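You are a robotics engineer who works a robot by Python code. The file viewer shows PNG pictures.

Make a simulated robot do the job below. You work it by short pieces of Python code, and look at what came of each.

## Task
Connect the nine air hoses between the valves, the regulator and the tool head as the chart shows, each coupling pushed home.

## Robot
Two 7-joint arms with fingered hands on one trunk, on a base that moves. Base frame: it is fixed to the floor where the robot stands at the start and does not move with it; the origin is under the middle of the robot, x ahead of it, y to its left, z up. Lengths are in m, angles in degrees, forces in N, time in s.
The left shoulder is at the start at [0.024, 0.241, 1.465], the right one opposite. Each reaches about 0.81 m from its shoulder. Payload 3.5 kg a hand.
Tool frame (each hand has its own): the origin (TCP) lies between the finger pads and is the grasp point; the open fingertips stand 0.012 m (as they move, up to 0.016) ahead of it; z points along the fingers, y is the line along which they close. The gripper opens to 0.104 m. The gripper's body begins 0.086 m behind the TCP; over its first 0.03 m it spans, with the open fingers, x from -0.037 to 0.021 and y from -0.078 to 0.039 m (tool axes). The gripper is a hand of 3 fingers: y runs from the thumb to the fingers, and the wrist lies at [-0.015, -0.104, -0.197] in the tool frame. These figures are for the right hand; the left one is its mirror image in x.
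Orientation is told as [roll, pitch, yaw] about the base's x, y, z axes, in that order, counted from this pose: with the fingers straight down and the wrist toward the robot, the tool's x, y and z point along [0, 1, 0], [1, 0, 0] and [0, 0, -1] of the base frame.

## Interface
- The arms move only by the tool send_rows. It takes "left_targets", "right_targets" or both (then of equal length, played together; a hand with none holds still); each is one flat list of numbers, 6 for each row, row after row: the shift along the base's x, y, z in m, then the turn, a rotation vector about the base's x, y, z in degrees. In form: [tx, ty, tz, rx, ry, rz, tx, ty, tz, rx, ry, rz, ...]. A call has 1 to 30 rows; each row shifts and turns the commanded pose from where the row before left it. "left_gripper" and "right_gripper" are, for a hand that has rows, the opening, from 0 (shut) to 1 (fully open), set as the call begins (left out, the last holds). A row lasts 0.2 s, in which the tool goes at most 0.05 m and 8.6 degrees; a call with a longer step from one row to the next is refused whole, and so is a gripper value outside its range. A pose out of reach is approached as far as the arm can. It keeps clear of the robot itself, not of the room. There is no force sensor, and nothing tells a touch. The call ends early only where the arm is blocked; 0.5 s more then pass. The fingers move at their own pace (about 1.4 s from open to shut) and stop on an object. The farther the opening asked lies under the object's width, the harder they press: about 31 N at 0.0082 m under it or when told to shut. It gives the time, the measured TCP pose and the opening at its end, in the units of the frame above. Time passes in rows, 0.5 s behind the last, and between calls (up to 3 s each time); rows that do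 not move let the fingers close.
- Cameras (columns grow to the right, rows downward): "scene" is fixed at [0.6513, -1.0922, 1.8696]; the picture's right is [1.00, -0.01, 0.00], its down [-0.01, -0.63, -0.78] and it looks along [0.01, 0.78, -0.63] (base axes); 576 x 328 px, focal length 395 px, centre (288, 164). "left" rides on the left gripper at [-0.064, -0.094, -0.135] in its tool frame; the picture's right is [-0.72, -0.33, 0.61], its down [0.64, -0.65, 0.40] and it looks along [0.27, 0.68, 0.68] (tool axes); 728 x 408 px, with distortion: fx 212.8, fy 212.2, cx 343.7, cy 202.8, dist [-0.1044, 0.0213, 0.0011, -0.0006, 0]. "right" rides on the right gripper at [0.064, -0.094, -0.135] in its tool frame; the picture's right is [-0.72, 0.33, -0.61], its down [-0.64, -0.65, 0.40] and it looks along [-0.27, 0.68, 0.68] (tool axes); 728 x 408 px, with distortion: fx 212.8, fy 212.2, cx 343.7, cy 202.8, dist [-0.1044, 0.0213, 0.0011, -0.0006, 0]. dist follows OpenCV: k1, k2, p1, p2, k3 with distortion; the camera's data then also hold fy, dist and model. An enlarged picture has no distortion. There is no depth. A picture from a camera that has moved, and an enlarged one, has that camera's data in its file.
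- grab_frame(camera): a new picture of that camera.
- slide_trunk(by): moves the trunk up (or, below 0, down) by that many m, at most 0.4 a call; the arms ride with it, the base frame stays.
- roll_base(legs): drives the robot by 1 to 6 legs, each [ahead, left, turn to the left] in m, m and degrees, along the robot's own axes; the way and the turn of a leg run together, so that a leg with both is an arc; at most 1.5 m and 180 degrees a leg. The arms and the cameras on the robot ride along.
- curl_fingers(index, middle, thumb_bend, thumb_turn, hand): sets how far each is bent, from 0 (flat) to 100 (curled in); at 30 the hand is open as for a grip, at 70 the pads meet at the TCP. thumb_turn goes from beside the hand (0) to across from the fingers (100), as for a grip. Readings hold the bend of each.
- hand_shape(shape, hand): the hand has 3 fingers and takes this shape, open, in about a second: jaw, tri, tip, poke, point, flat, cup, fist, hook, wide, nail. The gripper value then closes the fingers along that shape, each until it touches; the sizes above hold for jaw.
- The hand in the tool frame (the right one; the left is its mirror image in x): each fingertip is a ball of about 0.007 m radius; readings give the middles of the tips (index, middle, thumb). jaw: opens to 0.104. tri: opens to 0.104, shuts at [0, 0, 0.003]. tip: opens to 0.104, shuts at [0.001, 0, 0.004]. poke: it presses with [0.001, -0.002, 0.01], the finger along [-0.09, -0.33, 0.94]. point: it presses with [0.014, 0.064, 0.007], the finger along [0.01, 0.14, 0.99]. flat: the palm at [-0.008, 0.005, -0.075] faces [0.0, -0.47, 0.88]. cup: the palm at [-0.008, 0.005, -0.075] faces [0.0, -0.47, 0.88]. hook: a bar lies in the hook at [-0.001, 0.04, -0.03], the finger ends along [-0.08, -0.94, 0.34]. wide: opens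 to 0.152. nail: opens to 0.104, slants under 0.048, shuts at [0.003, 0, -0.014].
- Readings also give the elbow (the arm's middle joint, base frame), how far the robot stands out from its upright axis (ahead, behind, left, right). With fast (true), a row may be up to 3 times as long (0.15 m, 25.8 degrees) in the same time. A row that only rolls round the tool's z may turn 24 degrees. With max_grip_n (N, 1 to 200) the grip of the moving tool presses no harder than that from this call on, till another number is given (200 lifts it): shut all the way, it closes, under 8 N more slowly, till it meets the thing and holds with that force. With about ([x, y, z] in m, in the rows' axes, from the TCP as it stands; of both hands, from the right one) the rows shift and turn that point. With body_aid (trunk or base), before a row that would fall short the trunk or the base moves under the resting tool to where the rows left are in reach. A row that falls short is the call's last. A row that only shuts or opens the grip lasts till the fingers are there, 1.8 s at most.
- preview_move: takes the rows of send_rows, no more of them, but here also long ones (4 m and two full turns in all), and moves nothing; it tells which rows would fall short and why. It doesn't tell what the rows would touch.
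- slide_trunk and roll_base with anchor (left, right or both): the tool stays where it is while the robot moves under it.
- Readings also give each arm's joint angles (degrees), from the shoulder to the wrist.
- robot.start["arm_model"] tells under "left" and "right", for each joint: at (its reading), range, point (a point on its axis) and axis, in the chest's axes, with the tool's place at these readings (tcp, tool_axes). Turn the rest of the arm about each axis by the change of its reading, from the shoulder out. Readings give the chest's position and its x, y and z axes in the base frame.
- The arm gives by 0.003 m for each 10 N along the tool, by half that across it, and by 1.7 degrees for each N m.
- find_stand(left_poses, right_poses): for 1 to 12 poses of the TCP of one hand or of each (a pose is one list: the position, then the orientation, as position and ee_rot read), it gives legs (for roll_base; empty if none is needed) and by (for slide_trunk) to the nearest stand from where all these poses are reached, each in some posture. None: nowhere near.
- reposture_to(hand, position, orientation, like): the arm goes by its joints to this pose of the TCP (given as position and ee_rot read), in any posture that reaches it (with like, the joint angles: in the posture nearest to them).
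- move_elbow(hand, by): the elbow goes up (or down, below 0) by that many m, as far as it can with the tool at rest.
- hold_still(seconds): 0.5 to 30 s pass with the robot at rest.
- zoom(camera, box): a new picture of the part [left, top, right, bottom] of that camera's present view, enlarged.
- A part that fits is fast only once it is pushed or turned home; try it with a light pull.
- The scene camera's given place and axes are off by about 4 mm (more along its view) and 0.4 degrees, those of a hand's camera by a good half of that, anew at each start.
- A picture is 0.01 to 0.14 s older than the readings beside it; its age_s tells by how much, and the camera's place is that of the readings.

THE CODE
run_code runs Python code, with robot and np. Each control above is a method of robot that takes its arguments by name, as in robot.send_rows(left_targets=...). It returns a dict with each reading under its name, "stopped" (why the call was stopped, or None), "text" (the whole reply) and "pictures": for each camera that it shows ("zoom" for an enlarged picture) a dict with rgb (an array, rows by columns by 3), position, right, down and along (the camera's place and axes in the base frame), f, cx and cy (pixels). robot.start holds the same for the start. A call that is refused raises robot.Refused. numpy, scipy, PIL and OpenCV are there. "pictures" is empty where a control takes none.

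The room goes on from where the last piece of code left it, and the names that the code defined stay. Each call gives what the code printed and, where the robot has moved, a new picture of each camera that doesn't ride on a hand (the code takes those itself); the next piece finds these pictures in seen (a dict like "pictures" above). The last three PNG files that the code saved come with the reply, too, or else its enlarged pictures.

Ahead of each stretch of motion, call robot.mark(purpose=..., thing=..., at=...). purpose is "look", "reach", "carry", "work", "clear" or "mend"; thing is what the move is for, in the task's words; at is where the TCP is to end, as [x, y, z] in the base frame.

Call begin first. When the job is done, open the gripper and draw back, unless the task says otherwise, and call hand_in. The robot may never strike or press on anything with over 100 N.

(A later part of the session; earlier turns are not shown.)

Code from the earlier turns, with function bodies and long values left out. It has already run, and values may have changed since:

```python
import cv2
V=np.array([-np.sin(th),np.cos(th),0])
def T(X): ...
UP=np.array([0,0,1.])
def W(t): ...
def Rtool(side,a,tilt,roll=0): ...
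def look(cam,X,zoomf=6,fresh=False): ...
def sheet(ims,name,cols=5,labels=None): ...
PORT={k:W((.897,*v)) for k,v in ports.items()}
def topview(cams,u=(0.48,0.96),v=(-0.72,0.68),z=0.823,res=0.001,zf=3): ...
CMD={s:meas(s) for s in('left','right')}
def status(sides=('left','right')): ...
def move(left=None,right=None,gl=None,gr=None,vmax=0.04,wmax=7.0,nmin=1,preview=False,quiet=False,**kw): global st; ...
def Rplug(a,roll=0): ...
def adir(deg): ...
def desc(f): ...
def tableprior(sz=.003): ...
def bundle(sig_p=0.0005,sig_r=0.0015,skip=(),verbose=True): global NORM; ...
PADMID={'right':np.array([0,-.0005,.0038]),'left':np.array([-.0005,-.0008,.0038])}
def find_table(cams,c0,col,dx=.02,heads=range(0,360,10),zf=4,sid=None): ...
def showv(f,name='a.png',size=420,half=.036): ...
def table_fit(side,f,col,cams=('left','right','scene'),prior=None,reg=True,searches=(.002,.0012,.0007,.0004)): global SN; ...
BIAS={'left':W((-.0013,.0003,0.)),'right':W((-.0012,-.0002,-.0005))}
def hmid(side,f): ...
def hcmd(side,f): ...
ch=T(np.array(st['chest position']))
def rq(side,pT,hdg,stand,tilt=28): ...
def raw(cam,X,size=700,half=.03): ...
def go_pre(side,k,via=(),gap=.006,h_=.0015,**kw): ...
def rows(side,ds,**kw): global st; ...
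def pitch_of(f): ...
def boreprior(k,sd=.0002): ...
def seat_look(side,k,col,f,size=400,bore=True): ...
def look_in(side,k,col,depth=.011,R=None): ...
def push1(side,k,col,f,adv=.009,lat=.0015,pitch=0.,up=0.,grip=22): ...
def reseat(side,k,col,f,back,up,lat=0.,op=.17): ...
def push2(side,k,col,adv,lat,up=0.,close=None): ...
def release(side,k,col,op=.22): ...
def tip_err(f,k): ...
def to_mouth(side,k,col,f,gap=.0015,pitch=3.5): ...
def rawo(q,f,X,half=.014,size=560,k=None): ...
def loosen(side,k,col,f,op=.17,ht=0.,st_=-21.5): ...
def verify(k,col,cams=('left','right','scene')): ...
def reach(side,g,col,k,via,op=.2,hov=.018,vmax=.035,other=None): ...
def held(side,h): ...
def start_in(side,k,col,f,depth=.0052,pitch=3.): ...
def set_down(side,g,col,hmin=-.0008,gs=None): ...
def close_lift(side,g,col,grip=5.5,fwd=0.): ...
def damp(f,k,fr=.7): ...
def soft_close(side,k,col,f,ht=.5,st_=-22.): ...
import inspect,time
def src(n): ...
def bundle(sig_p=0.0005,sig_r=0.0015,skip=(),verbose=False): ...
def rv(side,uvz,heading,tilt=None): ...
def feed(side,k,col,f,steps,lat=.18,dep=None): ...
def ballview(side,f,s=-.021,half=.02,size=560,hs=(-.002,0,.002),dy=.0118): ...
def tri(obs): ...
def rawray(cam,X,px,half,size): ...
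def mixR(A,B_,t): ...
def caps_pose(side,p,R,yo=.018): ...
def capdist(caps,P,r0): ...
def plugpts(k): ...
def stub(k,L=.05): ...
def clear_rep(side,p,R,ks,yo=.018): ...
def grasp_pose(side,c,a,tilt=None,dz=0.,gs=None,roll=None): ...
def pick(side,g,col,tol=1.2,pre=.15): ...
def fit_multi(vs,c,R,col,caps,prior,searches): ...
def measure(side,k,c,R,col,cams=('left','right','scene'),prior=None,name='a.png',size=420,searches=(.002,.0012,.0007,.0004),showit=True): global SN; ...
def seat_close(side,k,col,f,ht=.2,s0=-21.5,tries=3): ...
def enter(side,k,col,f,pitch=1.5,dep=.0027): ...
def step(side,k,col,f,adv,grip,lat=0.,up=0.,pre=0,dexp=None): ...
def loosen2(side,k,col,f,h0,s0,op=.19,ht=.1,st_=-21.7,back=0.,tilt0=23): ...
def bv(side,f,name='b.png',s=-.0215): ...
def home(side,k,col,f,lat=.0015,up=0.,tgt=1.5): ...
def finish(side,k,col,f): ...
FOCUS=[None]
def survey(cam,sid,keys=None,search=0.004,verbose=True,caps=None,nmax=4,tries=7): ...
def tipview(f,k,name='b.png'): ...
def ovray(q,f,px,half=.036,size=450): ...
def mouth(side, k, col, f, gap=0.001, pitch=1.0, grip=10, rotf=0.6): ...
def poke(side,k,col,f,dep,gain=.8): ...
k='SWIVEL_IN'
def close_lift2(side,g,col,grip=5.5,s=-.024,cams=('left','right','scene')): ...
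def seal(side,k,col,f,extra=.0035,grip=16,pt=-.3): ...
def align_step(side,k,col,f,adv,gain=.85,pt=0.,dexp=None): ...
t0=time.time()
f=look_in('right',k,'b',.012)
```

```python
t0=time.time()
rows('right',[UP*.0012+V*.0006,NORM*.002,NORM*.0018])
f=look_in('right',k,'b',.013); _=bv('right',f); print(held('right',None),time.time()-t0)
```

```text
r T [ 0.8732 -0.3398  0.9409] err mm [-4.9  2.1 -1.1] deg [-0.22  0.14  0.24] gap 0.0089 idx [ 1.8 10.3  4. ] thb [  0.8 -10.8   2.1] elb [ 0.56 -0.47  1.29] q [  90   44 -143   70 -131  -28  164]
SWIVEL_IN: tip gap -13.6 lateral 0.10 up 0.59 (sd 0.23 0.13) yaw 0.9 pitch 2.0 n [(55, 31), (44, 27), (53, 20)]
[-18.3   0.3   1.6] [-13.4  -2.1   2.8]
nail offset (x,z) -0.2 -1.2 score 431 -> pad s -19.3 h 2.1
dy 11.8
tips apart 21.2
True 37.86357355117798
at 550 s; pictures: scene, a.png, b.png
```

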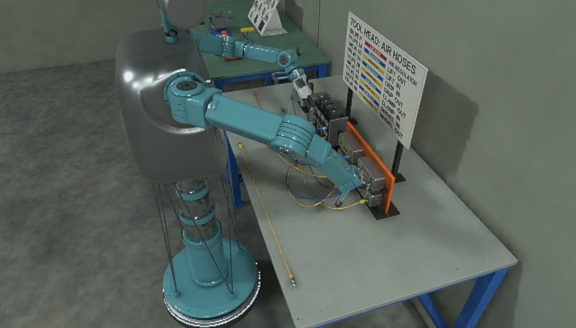

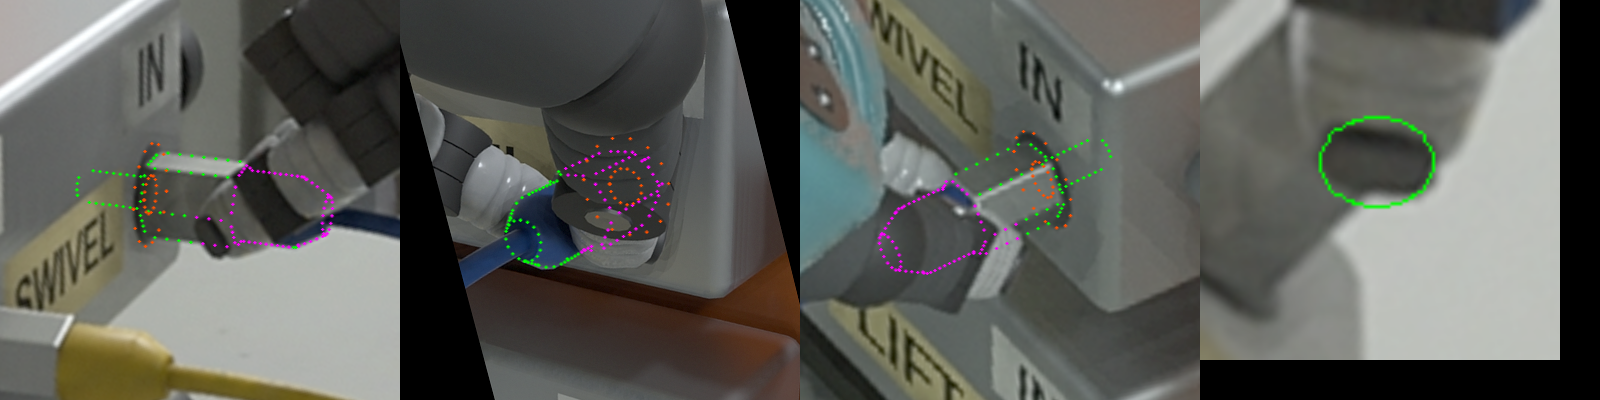

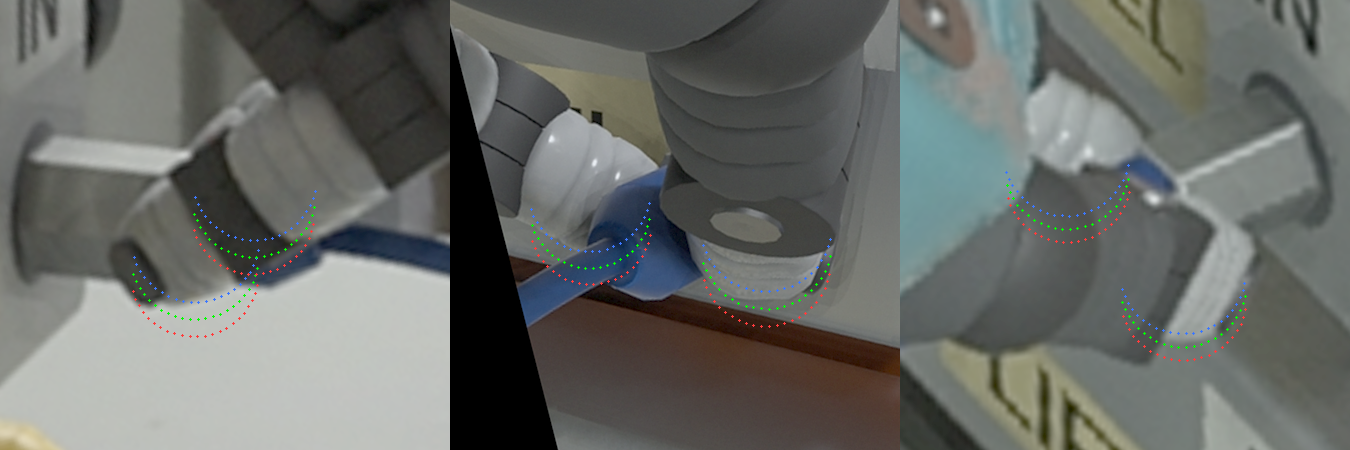

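```python
t0=time.time()
f,w=finish('right',k,'b',f)
if w:
    pc,Rc=CMD['right']
    move(right=[w[0],(pc+UP*.032-NORM*.018,Rc)],vmax=.02); FOCUS[0]=None
    ims=topview(['scene','right'],u=(0.48,0.92),v=(-0.68,0.68),zf=2); sheet(ims,'b.png',1)
print(time.time()-t0)
```

```text
r T [ 0.8694 -0.3397  0.9397] err mm [ 2.4  0.1 -2.3] deg [-0.22 -0.16 -0.16] gap 0.0083 idx [1.3 9.6 3.9] thb [ -2.2 -12.    2.5] elb [ 0.55 -0.48  1.3 ] q [  91   46 -142   73 -130  -26  161]
SWIVEL_IN: tip gap -13.0 lateral 0.06 up 0.27 (sd 0.23 0.13) yaw 0.9 pitch -1.6 n [(66, 33), (45, 26), (62, 29)]
[-22.2   1.1  -1.5] [-24.    0.2   1. ]
nail offset (x,z) -1.6 -2.2 score 436 -> pad s -22.1 h 0.7
after pull 13.0
r T [ 0.8491 -0.3398  0.9742] err mm [ 0.1 -0.1  0.2] deg [-0.22 -0.26 -0.16] gap 0.0226 idx [ 0. 18.  4.] thb [  0.8 -18.5   2.8] elb [ 0.54 -0.5   1.33] q [  99   52 -144   84 -132  -22  160]
51.30146551132202
at 553 s; pictures: scene, a.png, b.png
```

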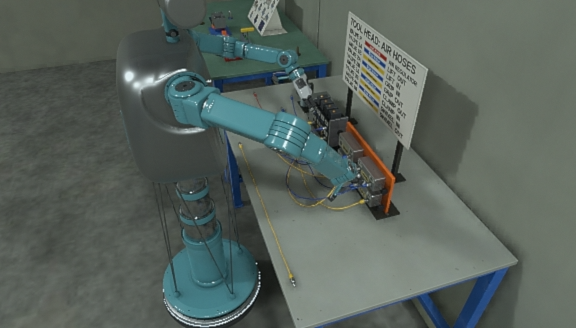

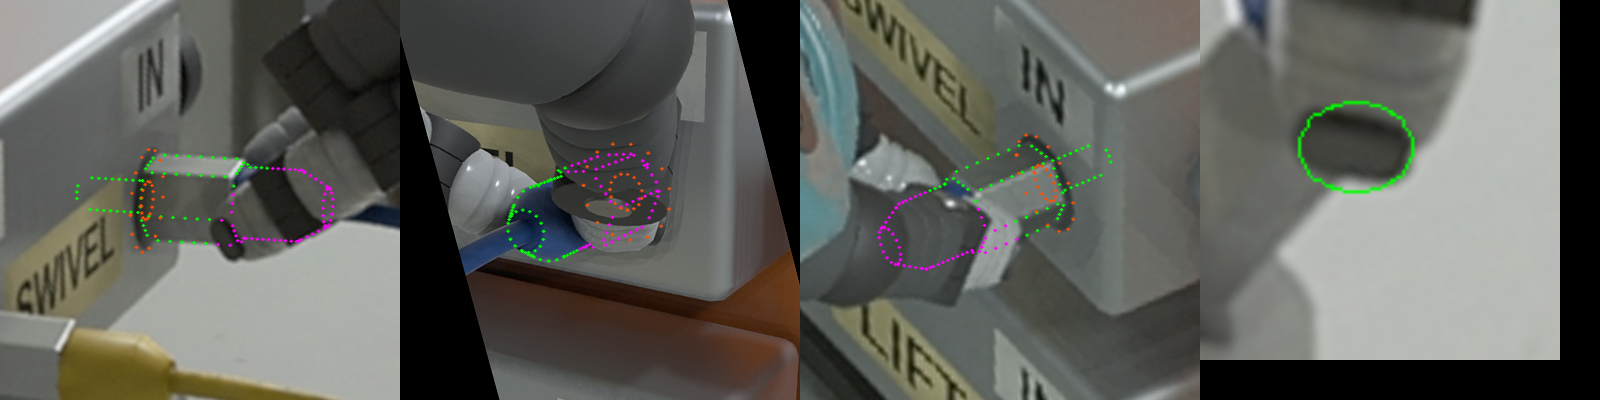

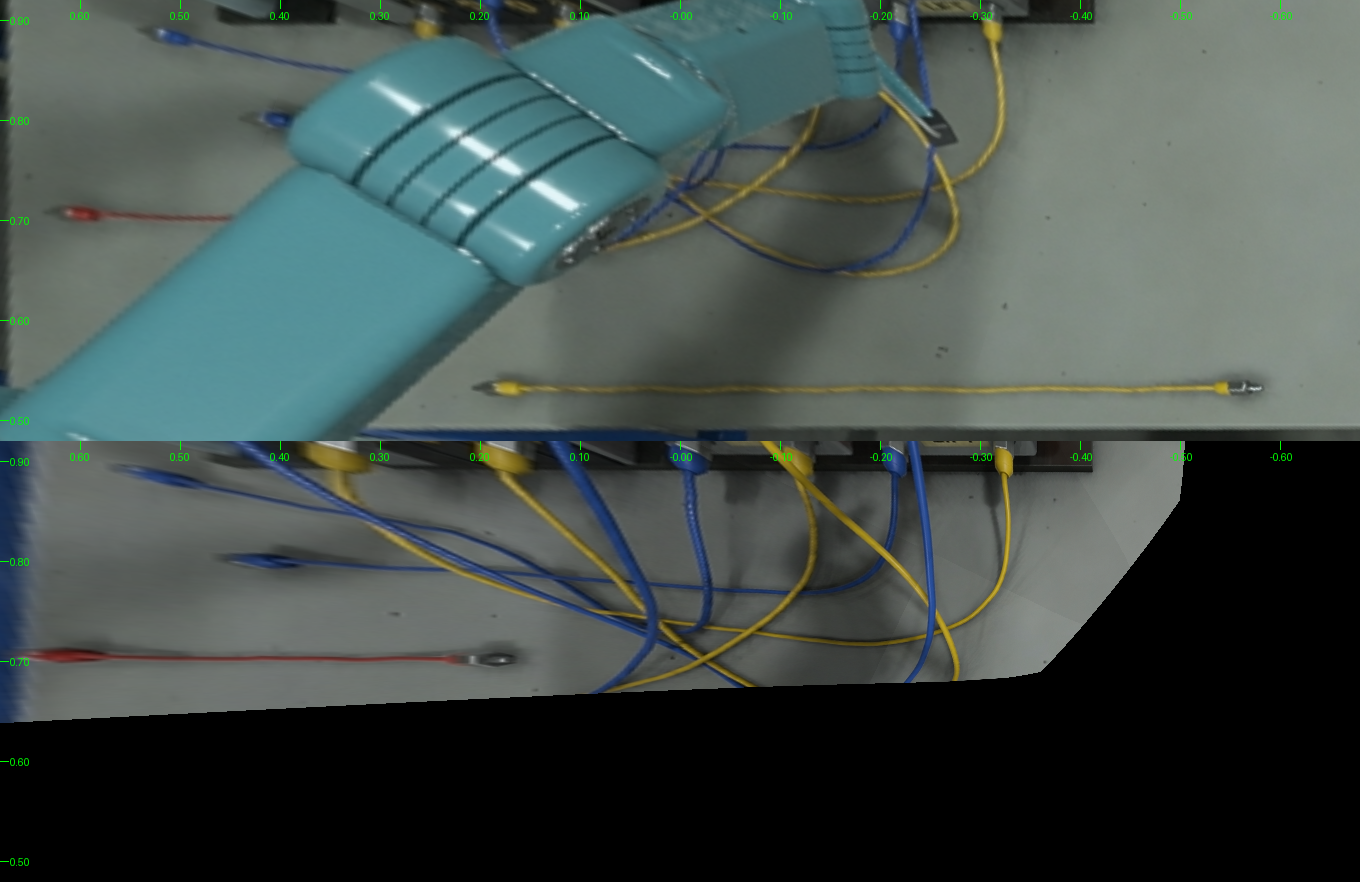

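```python
ims=verify('SWIVEL_IN','b')+verify('SWIVEL_OUT','y')
sheet(ims,'a.png',3)
sheet([raw(c,PORT[kk]-NORM*.004,half=.014,size=480) for kk in('SWIVEL_IN','SWIVEL_OUT') for c in('left','right','scene')],'b.png',3)
```

```text
SWIVEL_IN: tip gap -13.3 lateral -0.72 up -0.16 (sd 0.14 0.10) yaw 0.2 pitch -1.4 n [(118, 61), (104, 47), (97, 11)]
SWIVEL_OUT: tip gap -13.6 lateral -0.14 up 0.02 (sd 0.19 0.10) yaw 1.6 pitch 0.4 n [(119, 68), (115, 54), (43, 10)]
at 553 s; pictures: a.png, b.png
```

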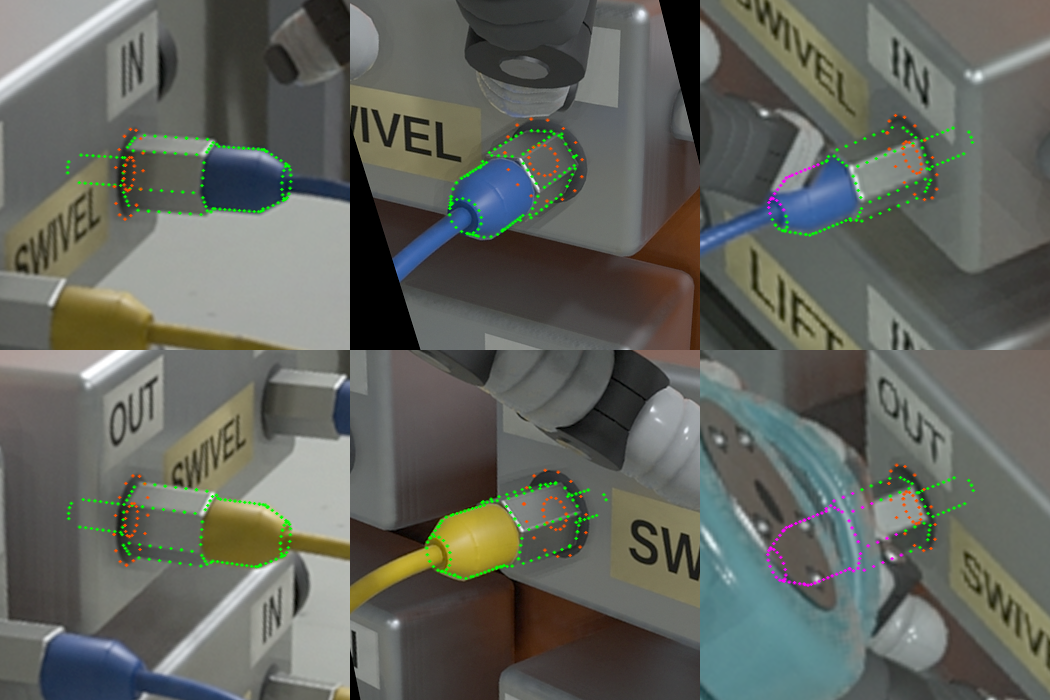

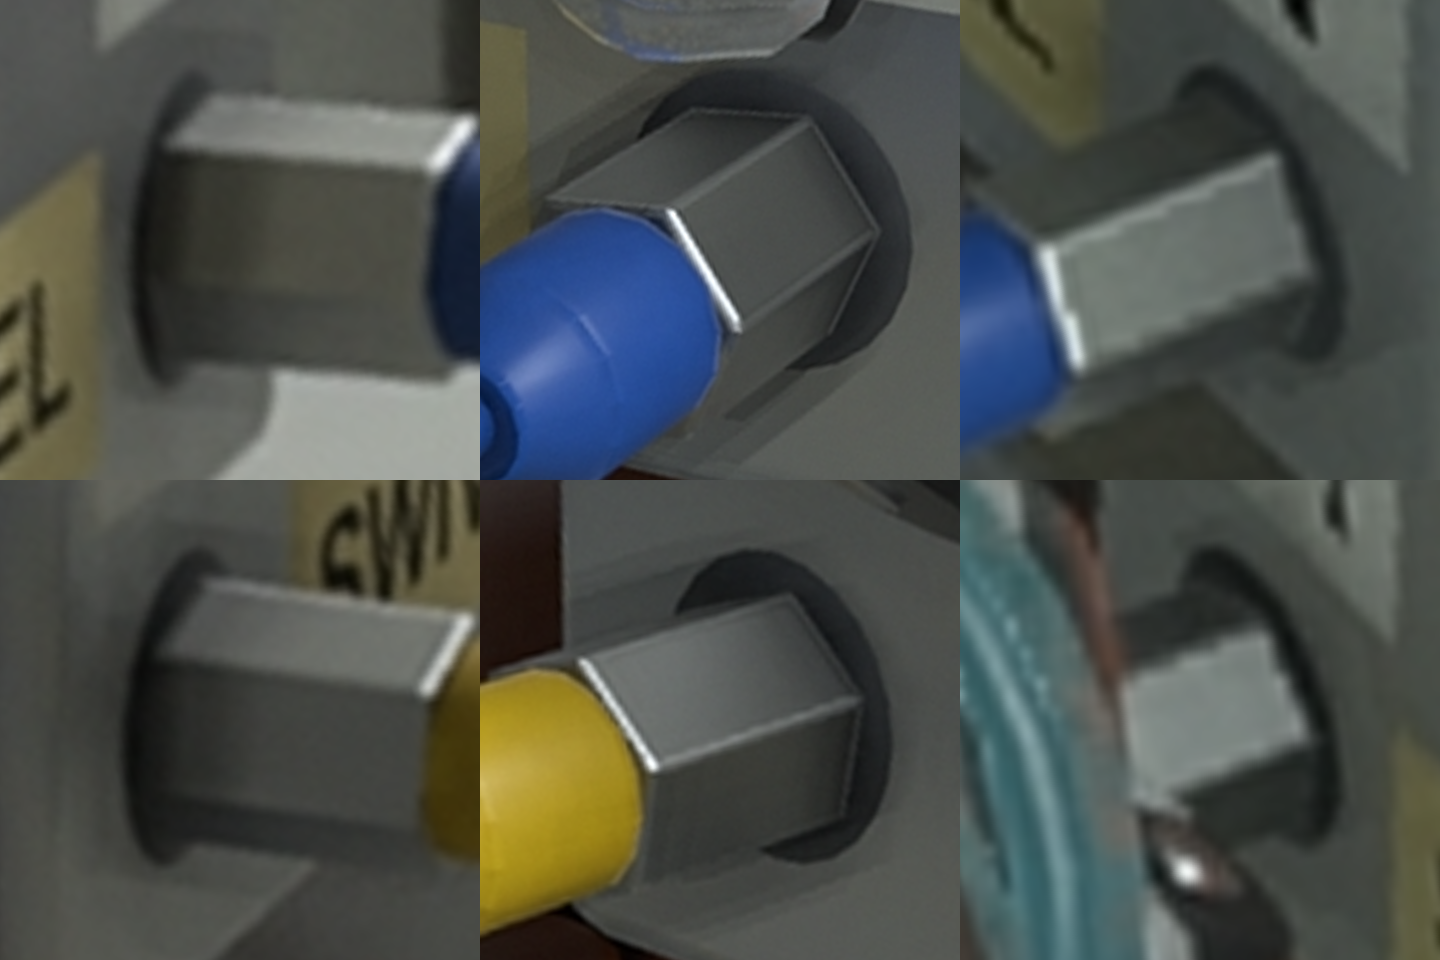

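```python
g=find_table(['scene'],W((.533,.172,.8265)),'y',dx=.012,heads=range(70,111,10),zf=6); showv(g,'a.png',size=400)
TILT=50; GS=.024; k='2B'
pg,Rg=grasp_pose('left',g['c'],g['R'][:,0])
via=[rv('left',(.74,.13,.98),25,32),rv('left',(.57,.165,.90),75,47)]
move(left=via+[(pg+UP*.032,Rg),(pg+UP*.018,Rg),(pg,Rg)],preview=True)
for kk in('2B','3B','3A','2A','1A'):
    Rn=Rtool('left',NORM,50,0); p_=PORT[kk]-NORM*.019-Rn@PADMID['left']
    print(kk,np.round(rq('left',T(p_),0,ch+np.array([-.01,0,.055]),50)[0]),clear_rep('left',p_,Rn,['1B','4A','4B'],.012).replace('np.float64',''))
```

```text
coarse 9.6 c [0.5341 0.1942 0.8265] head 89.4 pitch -0.5 roll 1.5 n [(109, 59)] sd [0.16 0.66 0.4 ]
15 rows; every row is in reach
left fingertips at the last pose, as now bent (base frame): [[0.476, 0.327, 0.83], [0.464, 0.289, 0.869], [0.44, 0.315, 0.83]]
2B [  27.   28.  -41.   64.   91.  -28. -125.] 1B plug ((8.0), 1) hose ((11.7), 1) 4A plug ((39.4), 8) hose ((43.0), 8) 4B plug ((47.8), 8) hose ((51.0), 5) face 11
3B [  33.   28.  -56.   66.   89.  -18. -113.] 1B plug ((41.8), 2) hose ((39.2), 2) 4A plug ((4.8), 8) hose ((0.3), 8) 4B plug ((8.9), 4) hose ((12.9), 4) face 11
3A [ 43.  37. -70.  78.  72. -15. -81.] 1B plug ((76.9), 1) hose ((81.7), 1) 4A plug ((8.9), 4) hose ((12.9), 4) 4B plug ((48.4), 3) hose ((55.0), 3) face 11
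2A [  37.   40.  -58.   77.   88.  -20. -103.] 1B plug ((49.1), 0) hose ((55.6), 0) 4A plug ((47.8), 8) hose ((50.9), 5) 4B plug ((76.7), 4) hose ((81.6), 4) face 11
1A [  29.   39.  -42.   75.   93.  -30. -117.] 1B plug ((40.6), 0) hose ((47.3), 0) 4A plug ((87.7), 8) hose ((92.0), 8) 4B plug ((113.3), 5) hose ((116.5), 5) face 11
at 553 s; pictures: scene, a.png
```

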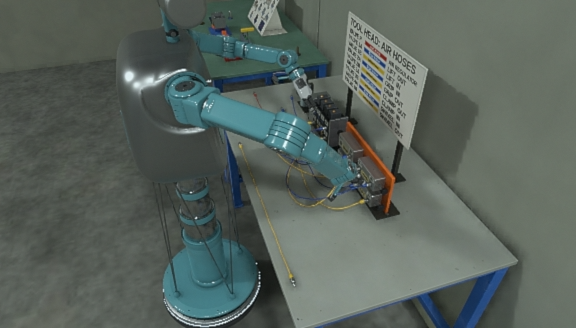

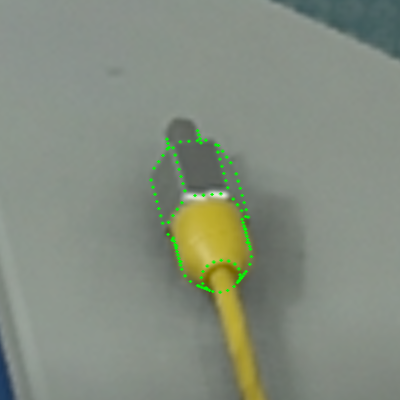

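```python
t0=time.time()
g=reach('left',g,'y',k,via,op=.21,vmax=.04,hov=.016); print(time.time()-t0)
```

```text
l T [0.5344 0.1659 0.8475] err mm [-2.2 -0.9 -0.3] deg [ 0.2  -0.    0.37] gap 0.022 idx [-0.3 18.3  3.9] thb [  0.9 -19.1   3.6] elb [0.29 0.26 1.03] q [  -8   15  -59  104  -60 -101   39]
c [0.534  0.1947 0.826 ] head 90.4 pitch -0.2 roll -0.5 n [(91, 59), (53, 8)] sd [0.16 0.24 0.15] [array([-25.6, -18. ,  19.3]), array([-24.8,  19.4,  19.8])]
[-24.6   0.3  18.9] [-25.7   1.1  18.9]
24.252428770065308
at 556 s; pictures: scene, a.png
```

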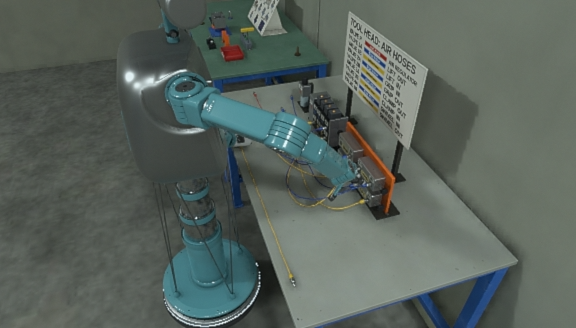

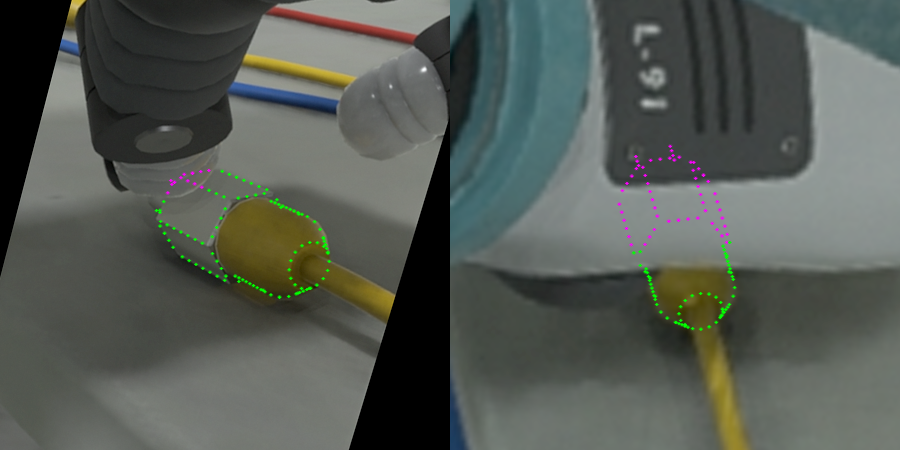

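```python
print(desc(g))
pg,Rg=grasp_pose('left',g['c'],g['R'][:,0])
robot.mark(purpose='reach',thing='yellow hose coupling for 2B',at=[float(x) for x in pg])
g=set_down('left',g,'y',hmin=-.0003)
showv(g,'a.png',size=450); bv('left',g,s=-.024)
```

```text
c [0.534  0.1947 0.826 ] head 90.4 pitch -0.2 roll -0.5 n [(91, 59), (53, 8)] sd [0.16 0.24 0.15]
shift [  0.9   1.9 -19.1]
l T [0.5348 0.1692 0.8278] err mm [-2.7  0.6 -1. ] deg [ 0.1   0.1  -0.17] gap 0.022 idx [-0.3 18.3  3.9] thb [  0.5 -19.    3.3] elb [0.29 0.26 1.03] q [ -8  15 -58 100 -59 -99  42]
c [0.5236 0.1863 0.8288] head 96.9 pitch -0.2 roll -0.1 n [(53, 27), (13, 0)] sd [0.54 0.86 0.29] [array([-17.3, -27.4,  -3.7]), array([-12.9,   9.7,  -3.3])]
open [-15.5  -9.3  -2.9] [-15.3  -8.4  -4.1]
dy 18.6
at 557 s; pictures: scene, a.png, b.png
```

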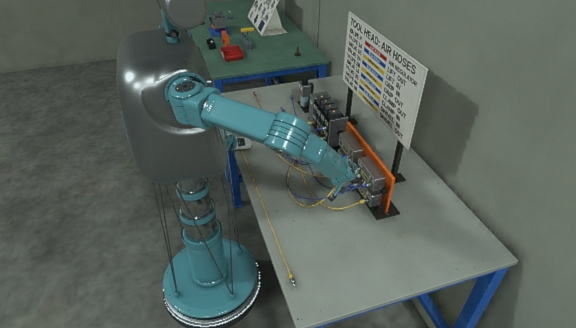

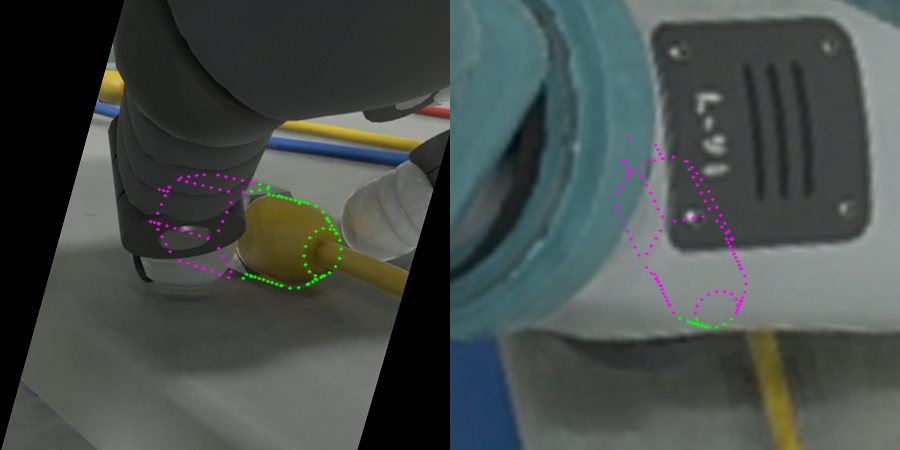

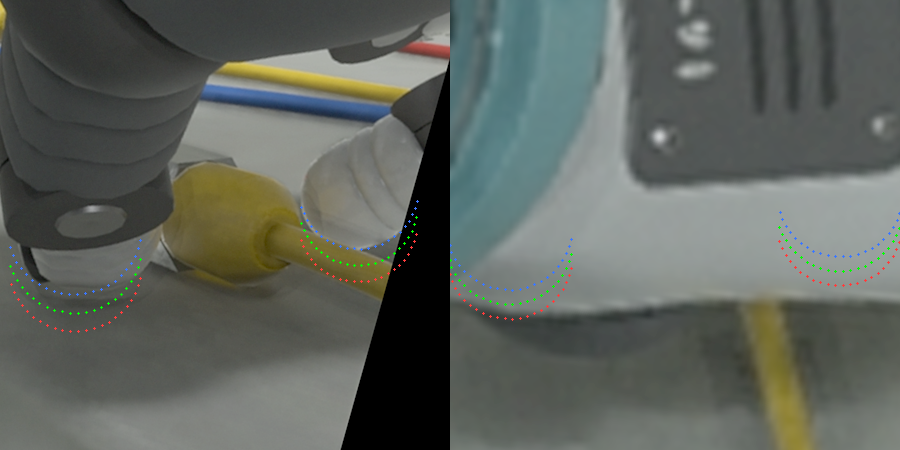

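```python
g0=dict(c=W((.534,.1947,.826)),R=Rplug(adir(90.4)))
print(desc(g0|dict(n=0,sd=np.zeros(3))) if False else '')
g=table_fit('left',g0,'y',cams=('left','right'),prior=tableprior(.0002),reg=False,searches=(.0012,.0007,.0004))
print(hcmd('left',g),hmid('left',g),len(g['vs']))
showv(g,'a.png',size=500); bv('left',g,s=-.024)
p=robot.grab_frame(camera='left')['pictures']['left']
from PIL import Image
Image.fromarray(p['rgb']).resize((1456,816)).save('c.png')
```

```text
c [0.5338 0.1953 0.8265] head 90.6 pitch -0.1 roll -0.2 n [(60, 39)] sd [0.36 0.79 0.15] [array([-23.4, -19. ,  -1.1]), array([-23.1,  18.3,  -0.7])]
[-23.3  -0.7  -0.6] [-23.5   0.   -1.5] 1
dy 18.6
at 557 s; pictures: a.png, b.png, c.png
```

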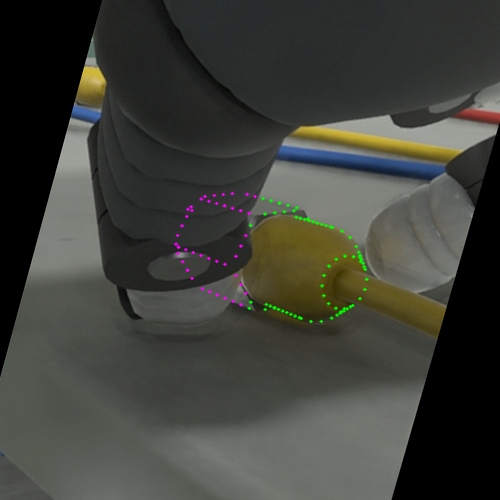

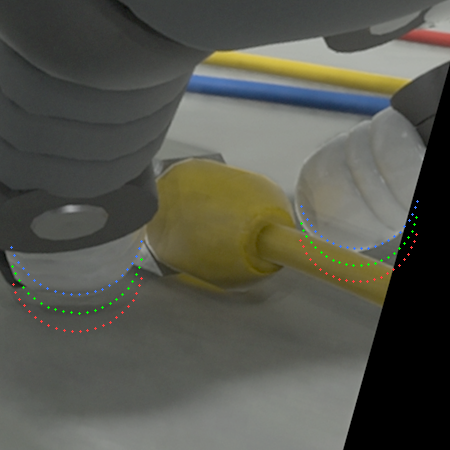

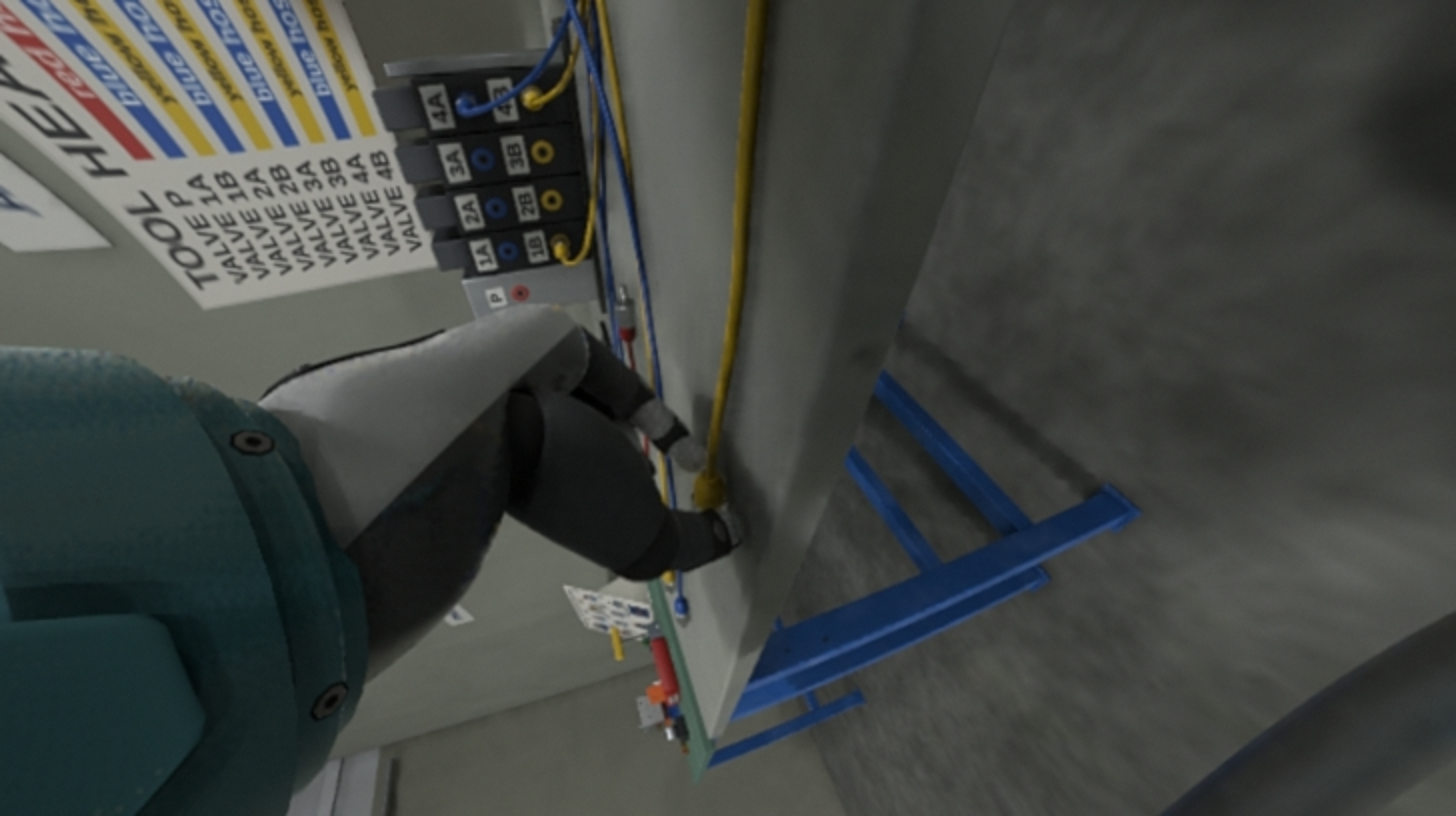

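```python
rows('left',[-UP*.0013-V*.0006],left_gripper=.17)
g1=table_fit('left',g,'y',cams=('left','right'),prior=tableprior(.0002),reg=True,searches=(.0012,.0007,.0004))
print(hcmd('left',g1),hmid('left',g1))
showv(g1,'a.png',size=500); bv('left',g1,s=-.024)
```

```text
l T [0.5374 0.1707 0.8297] err mm [-0.1  2.6  2.2] deg [ 0.1  -0.2  -0.27] gap 0.0182 idx [-0.9 11.3  3.1] thb [  0.1 -12.    0.6] elb [0.29 0.26 1.03] q [ -8  15 -58 100 -59 -98  42]
c [0.5338 0.1857 0.8267] head 81.3 pitch -3.5 roll -0.0 n [(48, 17)] sd [0.64 0.87 0.18] [array([-10.1, -16.1,  -0.3]), array([-15.1,   6.8,   1.3])]
[-13.8  -3.1  -3. ] [-11.2  -4.   -0.7]
dy 14.2
at 558 s; pictures: scene, a.png, b.png
```

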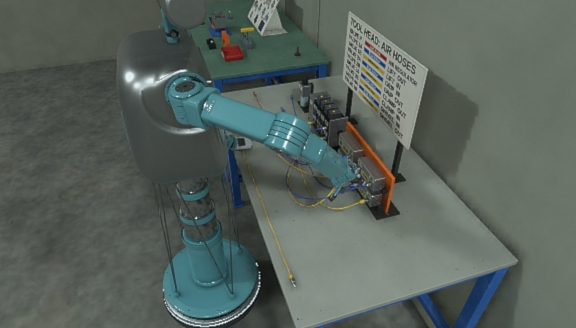

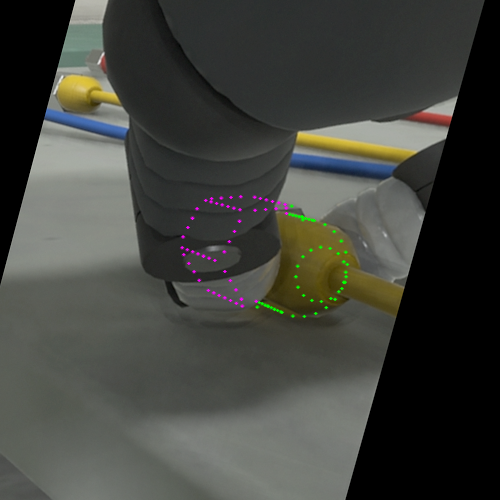

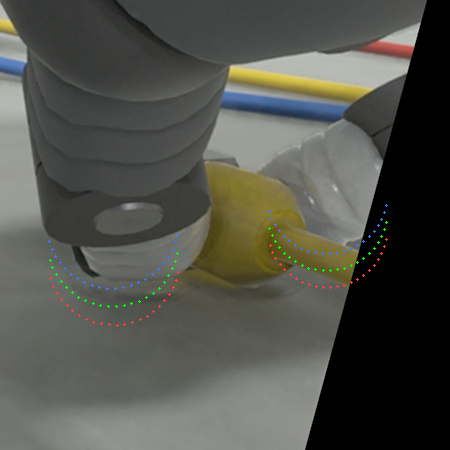

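```python
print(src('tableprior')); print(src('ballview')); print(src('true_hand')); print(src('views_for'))
gg=dict(g); gg['vs']=g1['vs']; gg['caps']=g1['caps']; gg['p']=g1['p']
print(hcmd('left',gg),hmid('left',gg),BIAS)
bv('left',gg,s=-.0235)
```

```text
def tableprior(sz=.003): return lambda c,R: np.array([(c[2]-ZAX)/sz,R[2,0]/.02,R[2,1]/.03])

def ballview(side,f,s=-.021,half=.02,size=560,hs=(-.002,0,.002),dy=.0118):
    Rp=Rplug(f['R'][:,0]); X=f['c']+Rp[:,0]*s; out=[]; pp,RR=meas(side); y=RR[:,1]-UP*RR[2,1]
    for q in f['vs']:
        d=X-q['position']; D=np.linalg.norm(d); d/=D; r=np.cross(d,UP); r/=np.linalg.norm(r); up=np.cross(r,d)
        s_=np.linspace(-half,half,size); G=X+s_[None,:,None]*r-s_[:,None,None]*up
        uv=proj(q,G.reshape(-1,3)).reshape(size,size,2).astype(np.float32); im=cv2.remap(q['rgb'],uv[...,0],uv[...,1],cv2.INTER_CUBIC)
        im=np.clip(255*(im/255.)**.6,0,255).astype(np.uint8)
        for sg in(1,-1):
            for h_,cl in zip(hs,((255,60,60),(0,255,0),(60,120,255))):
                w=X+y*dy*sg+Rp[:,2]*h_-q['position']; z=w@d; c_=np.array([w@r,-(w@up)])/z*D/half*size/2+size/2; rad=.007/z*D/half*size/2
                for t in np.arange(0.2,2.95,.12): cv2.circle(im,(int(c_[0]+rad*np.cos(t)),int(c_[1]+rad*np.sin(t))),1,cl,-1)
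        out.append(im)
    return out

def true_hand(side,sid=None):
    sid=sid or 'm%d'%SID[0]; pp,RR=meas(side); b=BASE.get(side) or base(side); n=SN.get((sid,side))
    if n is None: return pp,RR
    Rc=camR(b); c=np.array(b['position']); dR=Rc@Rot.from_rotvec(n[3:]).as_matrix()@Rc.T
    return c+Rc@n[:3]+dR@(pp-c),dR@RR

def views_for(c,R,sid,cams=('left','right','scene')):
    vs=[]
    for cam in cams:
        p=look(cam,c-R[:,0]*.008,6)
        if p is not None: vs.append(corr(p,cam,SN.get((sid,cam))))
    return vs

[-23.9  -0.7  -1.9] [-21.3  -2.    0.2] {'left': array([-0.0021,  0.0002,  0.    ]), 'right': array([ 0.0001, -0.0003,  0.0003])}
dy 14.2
at 558 s; pictures: b.png
```

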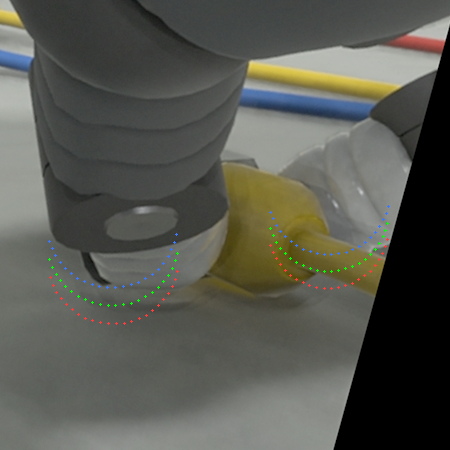

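```python
rows('left',[UP*.0011-V*.0008])
h=close_lift2('left',g,'y')
```

```text
l T [0.5346 0.1687 0.8304] err mm [-2.9  1.4  1.8] deg [ 0.1  -0.1  -0.27] gap 0.0151 idx [-1.2 11.7  3. ] thb [  0.8 -14.9   2.7] elb [0.29 0.26 1.03] q [ -8  15 -59 100 -59 -99  42]
l T [0.535  0.1685 0.8304] err mm [-2.5  1.3  1.8] deg [ 0.1  -0.2  -0.27] gap 0.0139 idx [-0.8 11.   2.8] thb [  1.2 -13.3   2.2] elb [0.29 0.26 1.03] q [ -8  15 -58 100 -59 -99  42]
l T [0.5362 0.1687 0.843 ] err mm [-1.3  1.4  0.4] deg [ 0.1   0.   -0.27] gap 0.0112 idx [-0.9 11.1  4. ] thb [  0.  -13.    2.8] elb [0.29 0.26 1.03] q [  -8   15  -58  103  -60 -100   40]
c [0.5168 0.1707 0.8444] head 97.2 pitch 0.5 roll 0.0 n [(58, 21), (45, 0)] sd [0.34 0.86 0.4 ] [array([ -2.7, -29.9,  -4.3]), array([-0.1, -5.9, -3.3])]
tips apart 24.1
c [0.5217 0.171  0.8441] head 86.9 pitch 0.2 roll -35.6 n [(62, 29), (47, 0)] sd [0.71 1.02 0.34] [  0.3 -13.   -4.4] [  1.5 -13.1  -3.8] True
dy 12.1
at 561 s; pictures: scene, a.png, b.png
```

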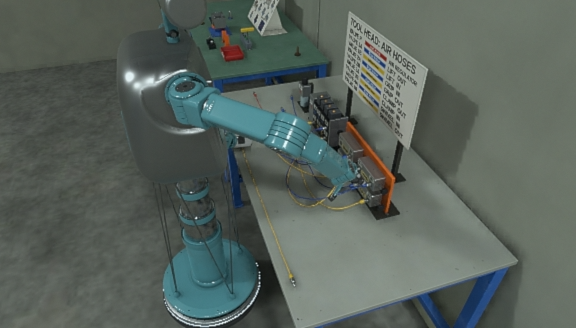

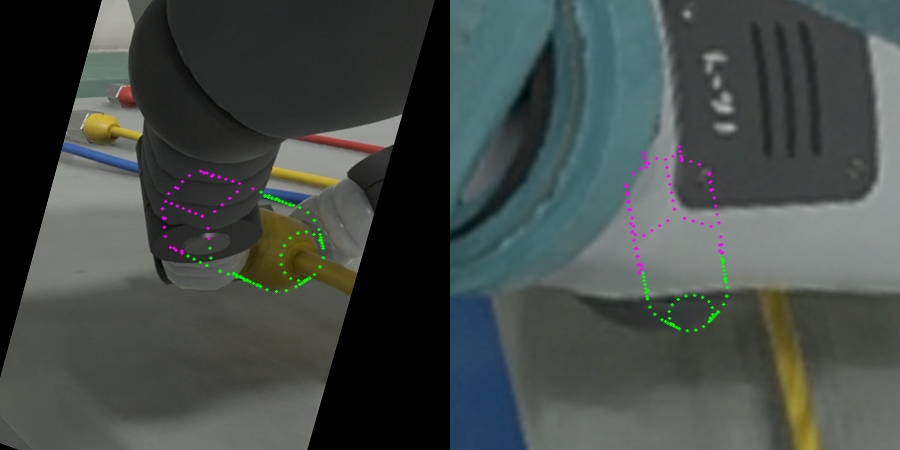

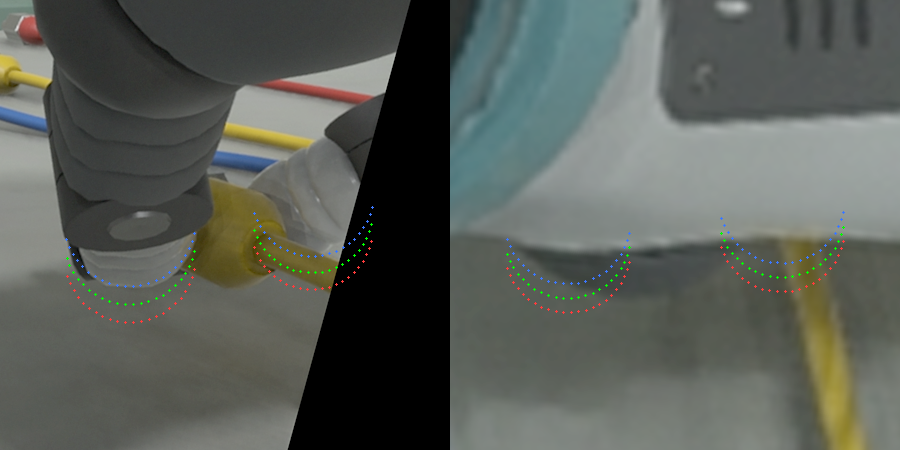

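```python
ims=[]
for cam in ['scene','right']:
    p=look(cam,PORT['2B']-NORM*.02,4)
    if p is not None:
        ims.append(cv2.resize(p['rgb'],(728,int(728*p['rgb'].shape[0]/p['rgb'].shape[1]))))
        print(cam,p['rgb'].shape,T(p['position']))
p=robot.grab_frame(camera='right')['pictures']['right']
Image.fromarray(p['rgb']).resize((1456,816)).save('c.png')
Image.fromarray(np.hstack([cv2.resize(i,(728,420)) for i in ims])).save('a.png')
status()
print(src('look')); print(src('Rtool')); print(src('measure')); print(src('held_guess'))
```

```text
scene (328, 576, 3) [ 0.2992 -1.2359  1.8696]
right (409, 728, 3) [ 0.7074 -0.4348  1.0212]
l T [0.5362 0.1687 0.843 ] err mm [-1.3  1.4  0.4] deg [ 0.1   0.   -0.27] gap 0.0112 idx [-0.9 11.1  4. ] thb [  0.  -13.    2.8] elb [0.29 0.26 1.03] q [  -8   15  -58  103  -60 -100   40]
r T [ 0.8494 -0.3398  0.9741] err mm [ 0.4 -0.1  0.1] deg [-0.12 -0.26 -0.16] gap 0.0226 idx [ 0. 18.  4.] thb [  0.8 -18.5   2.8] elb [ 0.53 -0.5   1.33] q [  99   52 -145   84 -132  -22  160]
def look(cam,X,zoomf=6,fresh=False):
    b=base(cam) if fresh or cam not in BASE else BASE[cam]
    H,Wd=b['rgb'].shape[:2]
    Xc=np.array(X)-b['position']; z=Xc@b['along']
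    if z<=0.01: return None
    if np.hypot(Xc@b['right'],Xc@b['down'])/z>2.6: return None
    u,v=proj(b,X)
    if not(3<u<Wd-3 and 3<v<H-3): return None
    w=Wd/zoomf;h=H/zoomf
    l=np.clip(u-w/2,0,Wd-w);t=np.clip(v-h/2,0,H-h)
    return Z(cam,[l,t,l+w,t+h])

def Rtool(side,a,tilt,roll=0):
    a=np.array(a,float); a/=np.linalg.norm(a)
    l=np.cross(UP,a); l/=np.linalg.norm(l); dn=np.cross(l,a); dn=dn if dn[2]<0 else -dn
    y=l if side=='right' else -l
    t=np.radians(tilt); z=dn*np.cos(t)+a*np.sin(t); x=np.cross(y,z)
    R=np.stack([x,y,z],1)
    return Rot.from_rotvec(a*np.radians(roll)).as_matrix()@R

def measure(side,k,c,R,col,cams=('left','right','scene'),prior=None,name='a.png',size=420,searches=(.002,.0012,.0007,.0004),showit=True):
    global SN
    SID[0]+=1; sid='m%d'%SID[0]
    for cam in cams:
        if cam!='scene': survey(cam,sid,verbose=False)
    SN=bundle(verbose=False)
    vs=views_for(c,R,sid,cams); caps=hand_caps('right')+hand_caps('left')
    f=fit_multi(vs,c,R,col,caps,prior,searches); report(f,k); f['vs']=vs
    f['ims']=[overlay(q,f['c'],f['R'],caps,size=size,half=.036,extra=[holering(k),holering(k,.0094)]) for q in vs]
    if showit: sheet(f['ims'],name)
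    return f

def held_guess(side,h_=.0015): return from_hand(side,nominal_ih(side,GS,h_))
at 561 s; pictures: c.png, a.png
```

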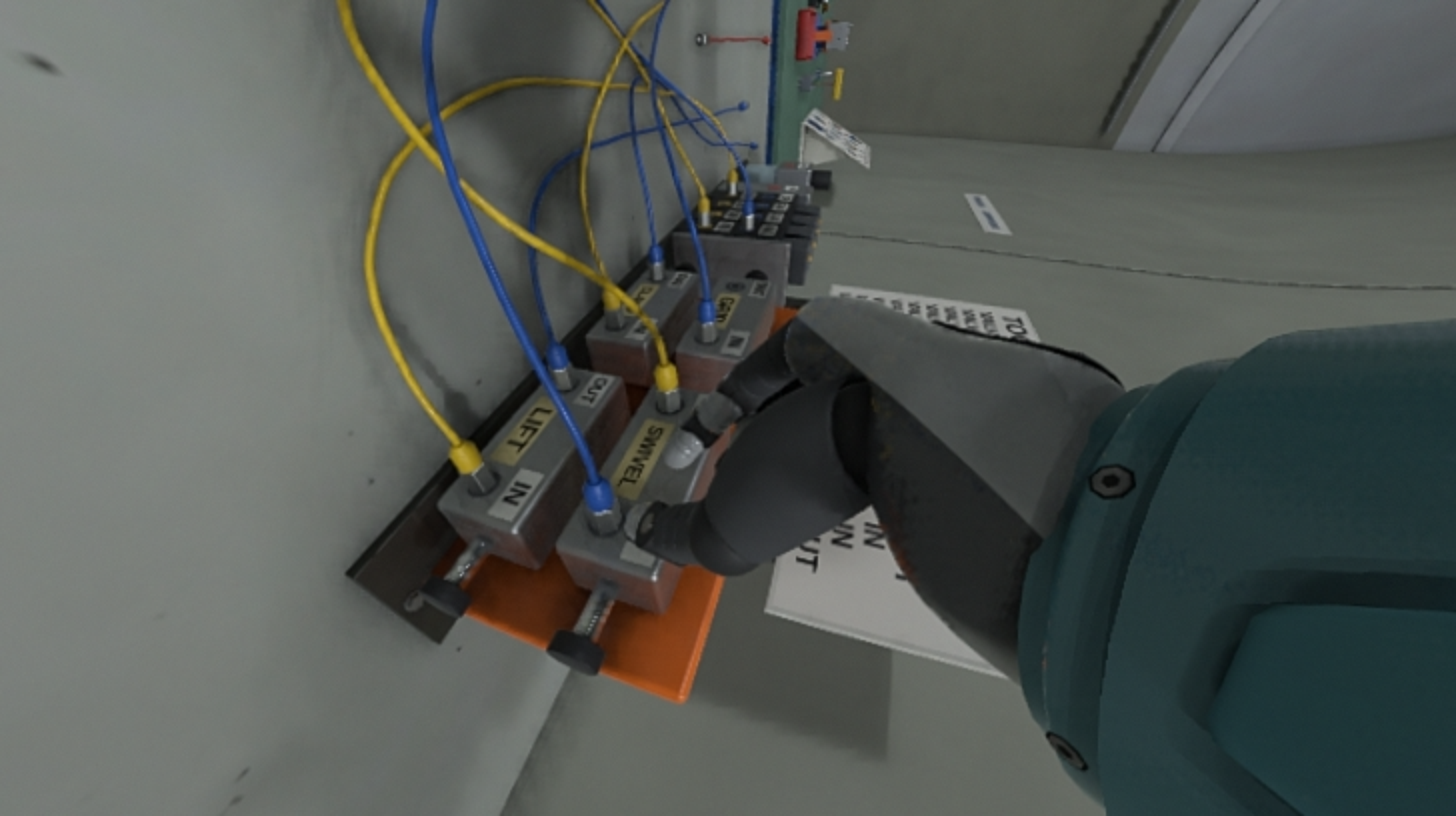

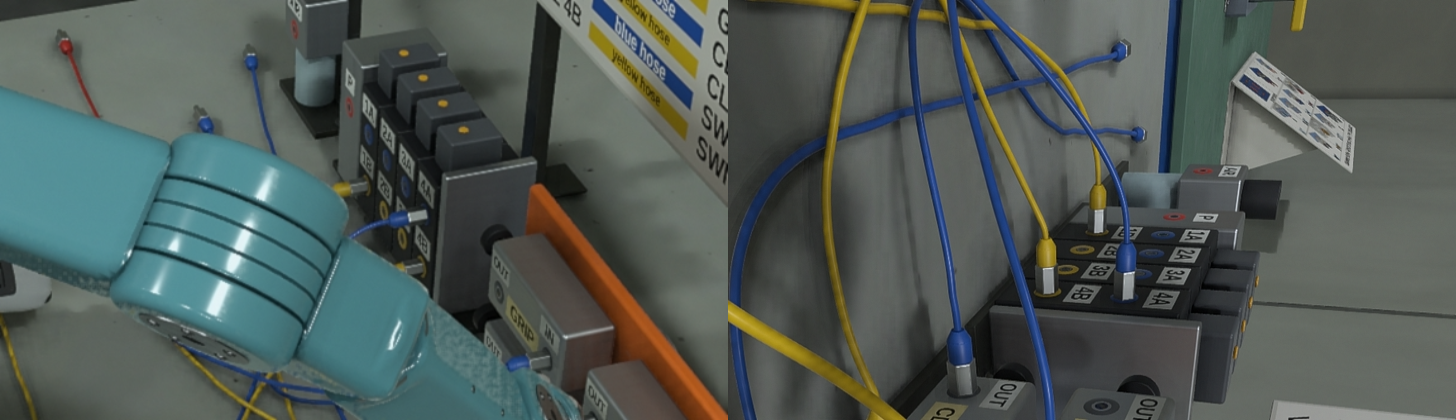

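```python
k='2B';FOCUS[0]=k
via=[rv('left',(.555,.168,.90),85),rv('left',(.68,.165,.94),40),rv('left',(.79,.163,.905),0)]
wp=go_pre('left',k,via=via,gap=.0065,h_=.0015)
print([T(w[0]).round(3) for w in wp])
for w in wp[-3:]: print(clear_rep('left',w[0],w[1],['1B','4B','4A'],.012))
print(clear_rep('left',wp[-1][0]+NORM*.02,wp[-1][1],['1B','4B','4A'],.018))
r=move(left=wp,vmax=.016,wmax=4.5,preview=True)
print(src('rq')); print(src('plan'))
```

```text
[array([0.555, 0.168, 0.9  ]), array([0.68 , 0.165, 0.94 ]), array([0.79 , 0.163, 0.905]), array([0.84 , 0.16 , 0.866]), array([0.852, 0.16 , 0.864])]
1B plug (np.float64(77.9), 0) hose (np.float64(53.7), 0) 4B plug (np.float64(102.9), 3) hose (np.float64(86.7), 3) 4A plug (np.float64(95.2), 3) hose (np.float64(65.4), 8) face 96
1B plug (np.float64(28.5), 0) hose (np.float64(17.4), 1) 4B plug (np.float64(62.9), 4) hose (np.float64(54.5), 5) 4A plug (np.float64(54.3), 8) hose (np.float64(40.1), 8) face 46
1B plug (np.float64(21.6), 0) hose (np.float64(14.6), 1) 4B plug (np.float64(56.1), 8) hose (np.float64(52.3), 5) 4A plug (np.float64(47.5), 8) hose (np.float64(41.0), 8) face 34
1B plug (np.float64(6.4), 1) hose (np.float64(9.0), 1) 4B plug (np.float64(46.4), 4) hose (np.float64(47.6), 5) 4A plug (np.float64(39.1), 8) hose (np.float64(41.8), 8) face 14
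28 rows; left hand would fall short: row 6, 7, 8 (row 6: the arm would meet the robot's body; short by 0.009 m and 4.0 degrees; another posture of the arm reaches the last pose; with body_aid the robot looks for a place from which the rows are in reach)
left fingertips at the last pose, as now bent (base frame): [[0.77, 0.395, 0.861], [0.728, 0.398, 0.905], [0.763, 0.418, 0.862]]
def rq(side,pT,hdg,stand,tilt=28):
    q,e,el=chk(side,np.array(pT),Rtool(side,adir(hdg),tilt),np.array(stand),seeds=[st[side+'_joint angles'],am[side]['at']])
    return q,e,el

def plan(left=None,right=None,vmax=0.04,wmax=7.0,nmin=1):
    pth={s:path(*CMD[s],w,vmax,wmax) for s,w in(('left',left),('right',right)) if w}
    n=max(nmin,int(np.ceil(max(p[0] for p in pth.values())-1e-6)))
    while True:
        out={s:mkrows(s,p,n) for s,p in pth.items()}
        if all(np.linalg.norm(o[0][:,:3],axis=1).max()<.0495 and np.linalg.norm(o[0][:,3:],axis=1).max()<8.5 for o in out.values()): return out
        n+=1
at 561 s; pictures: scene
```

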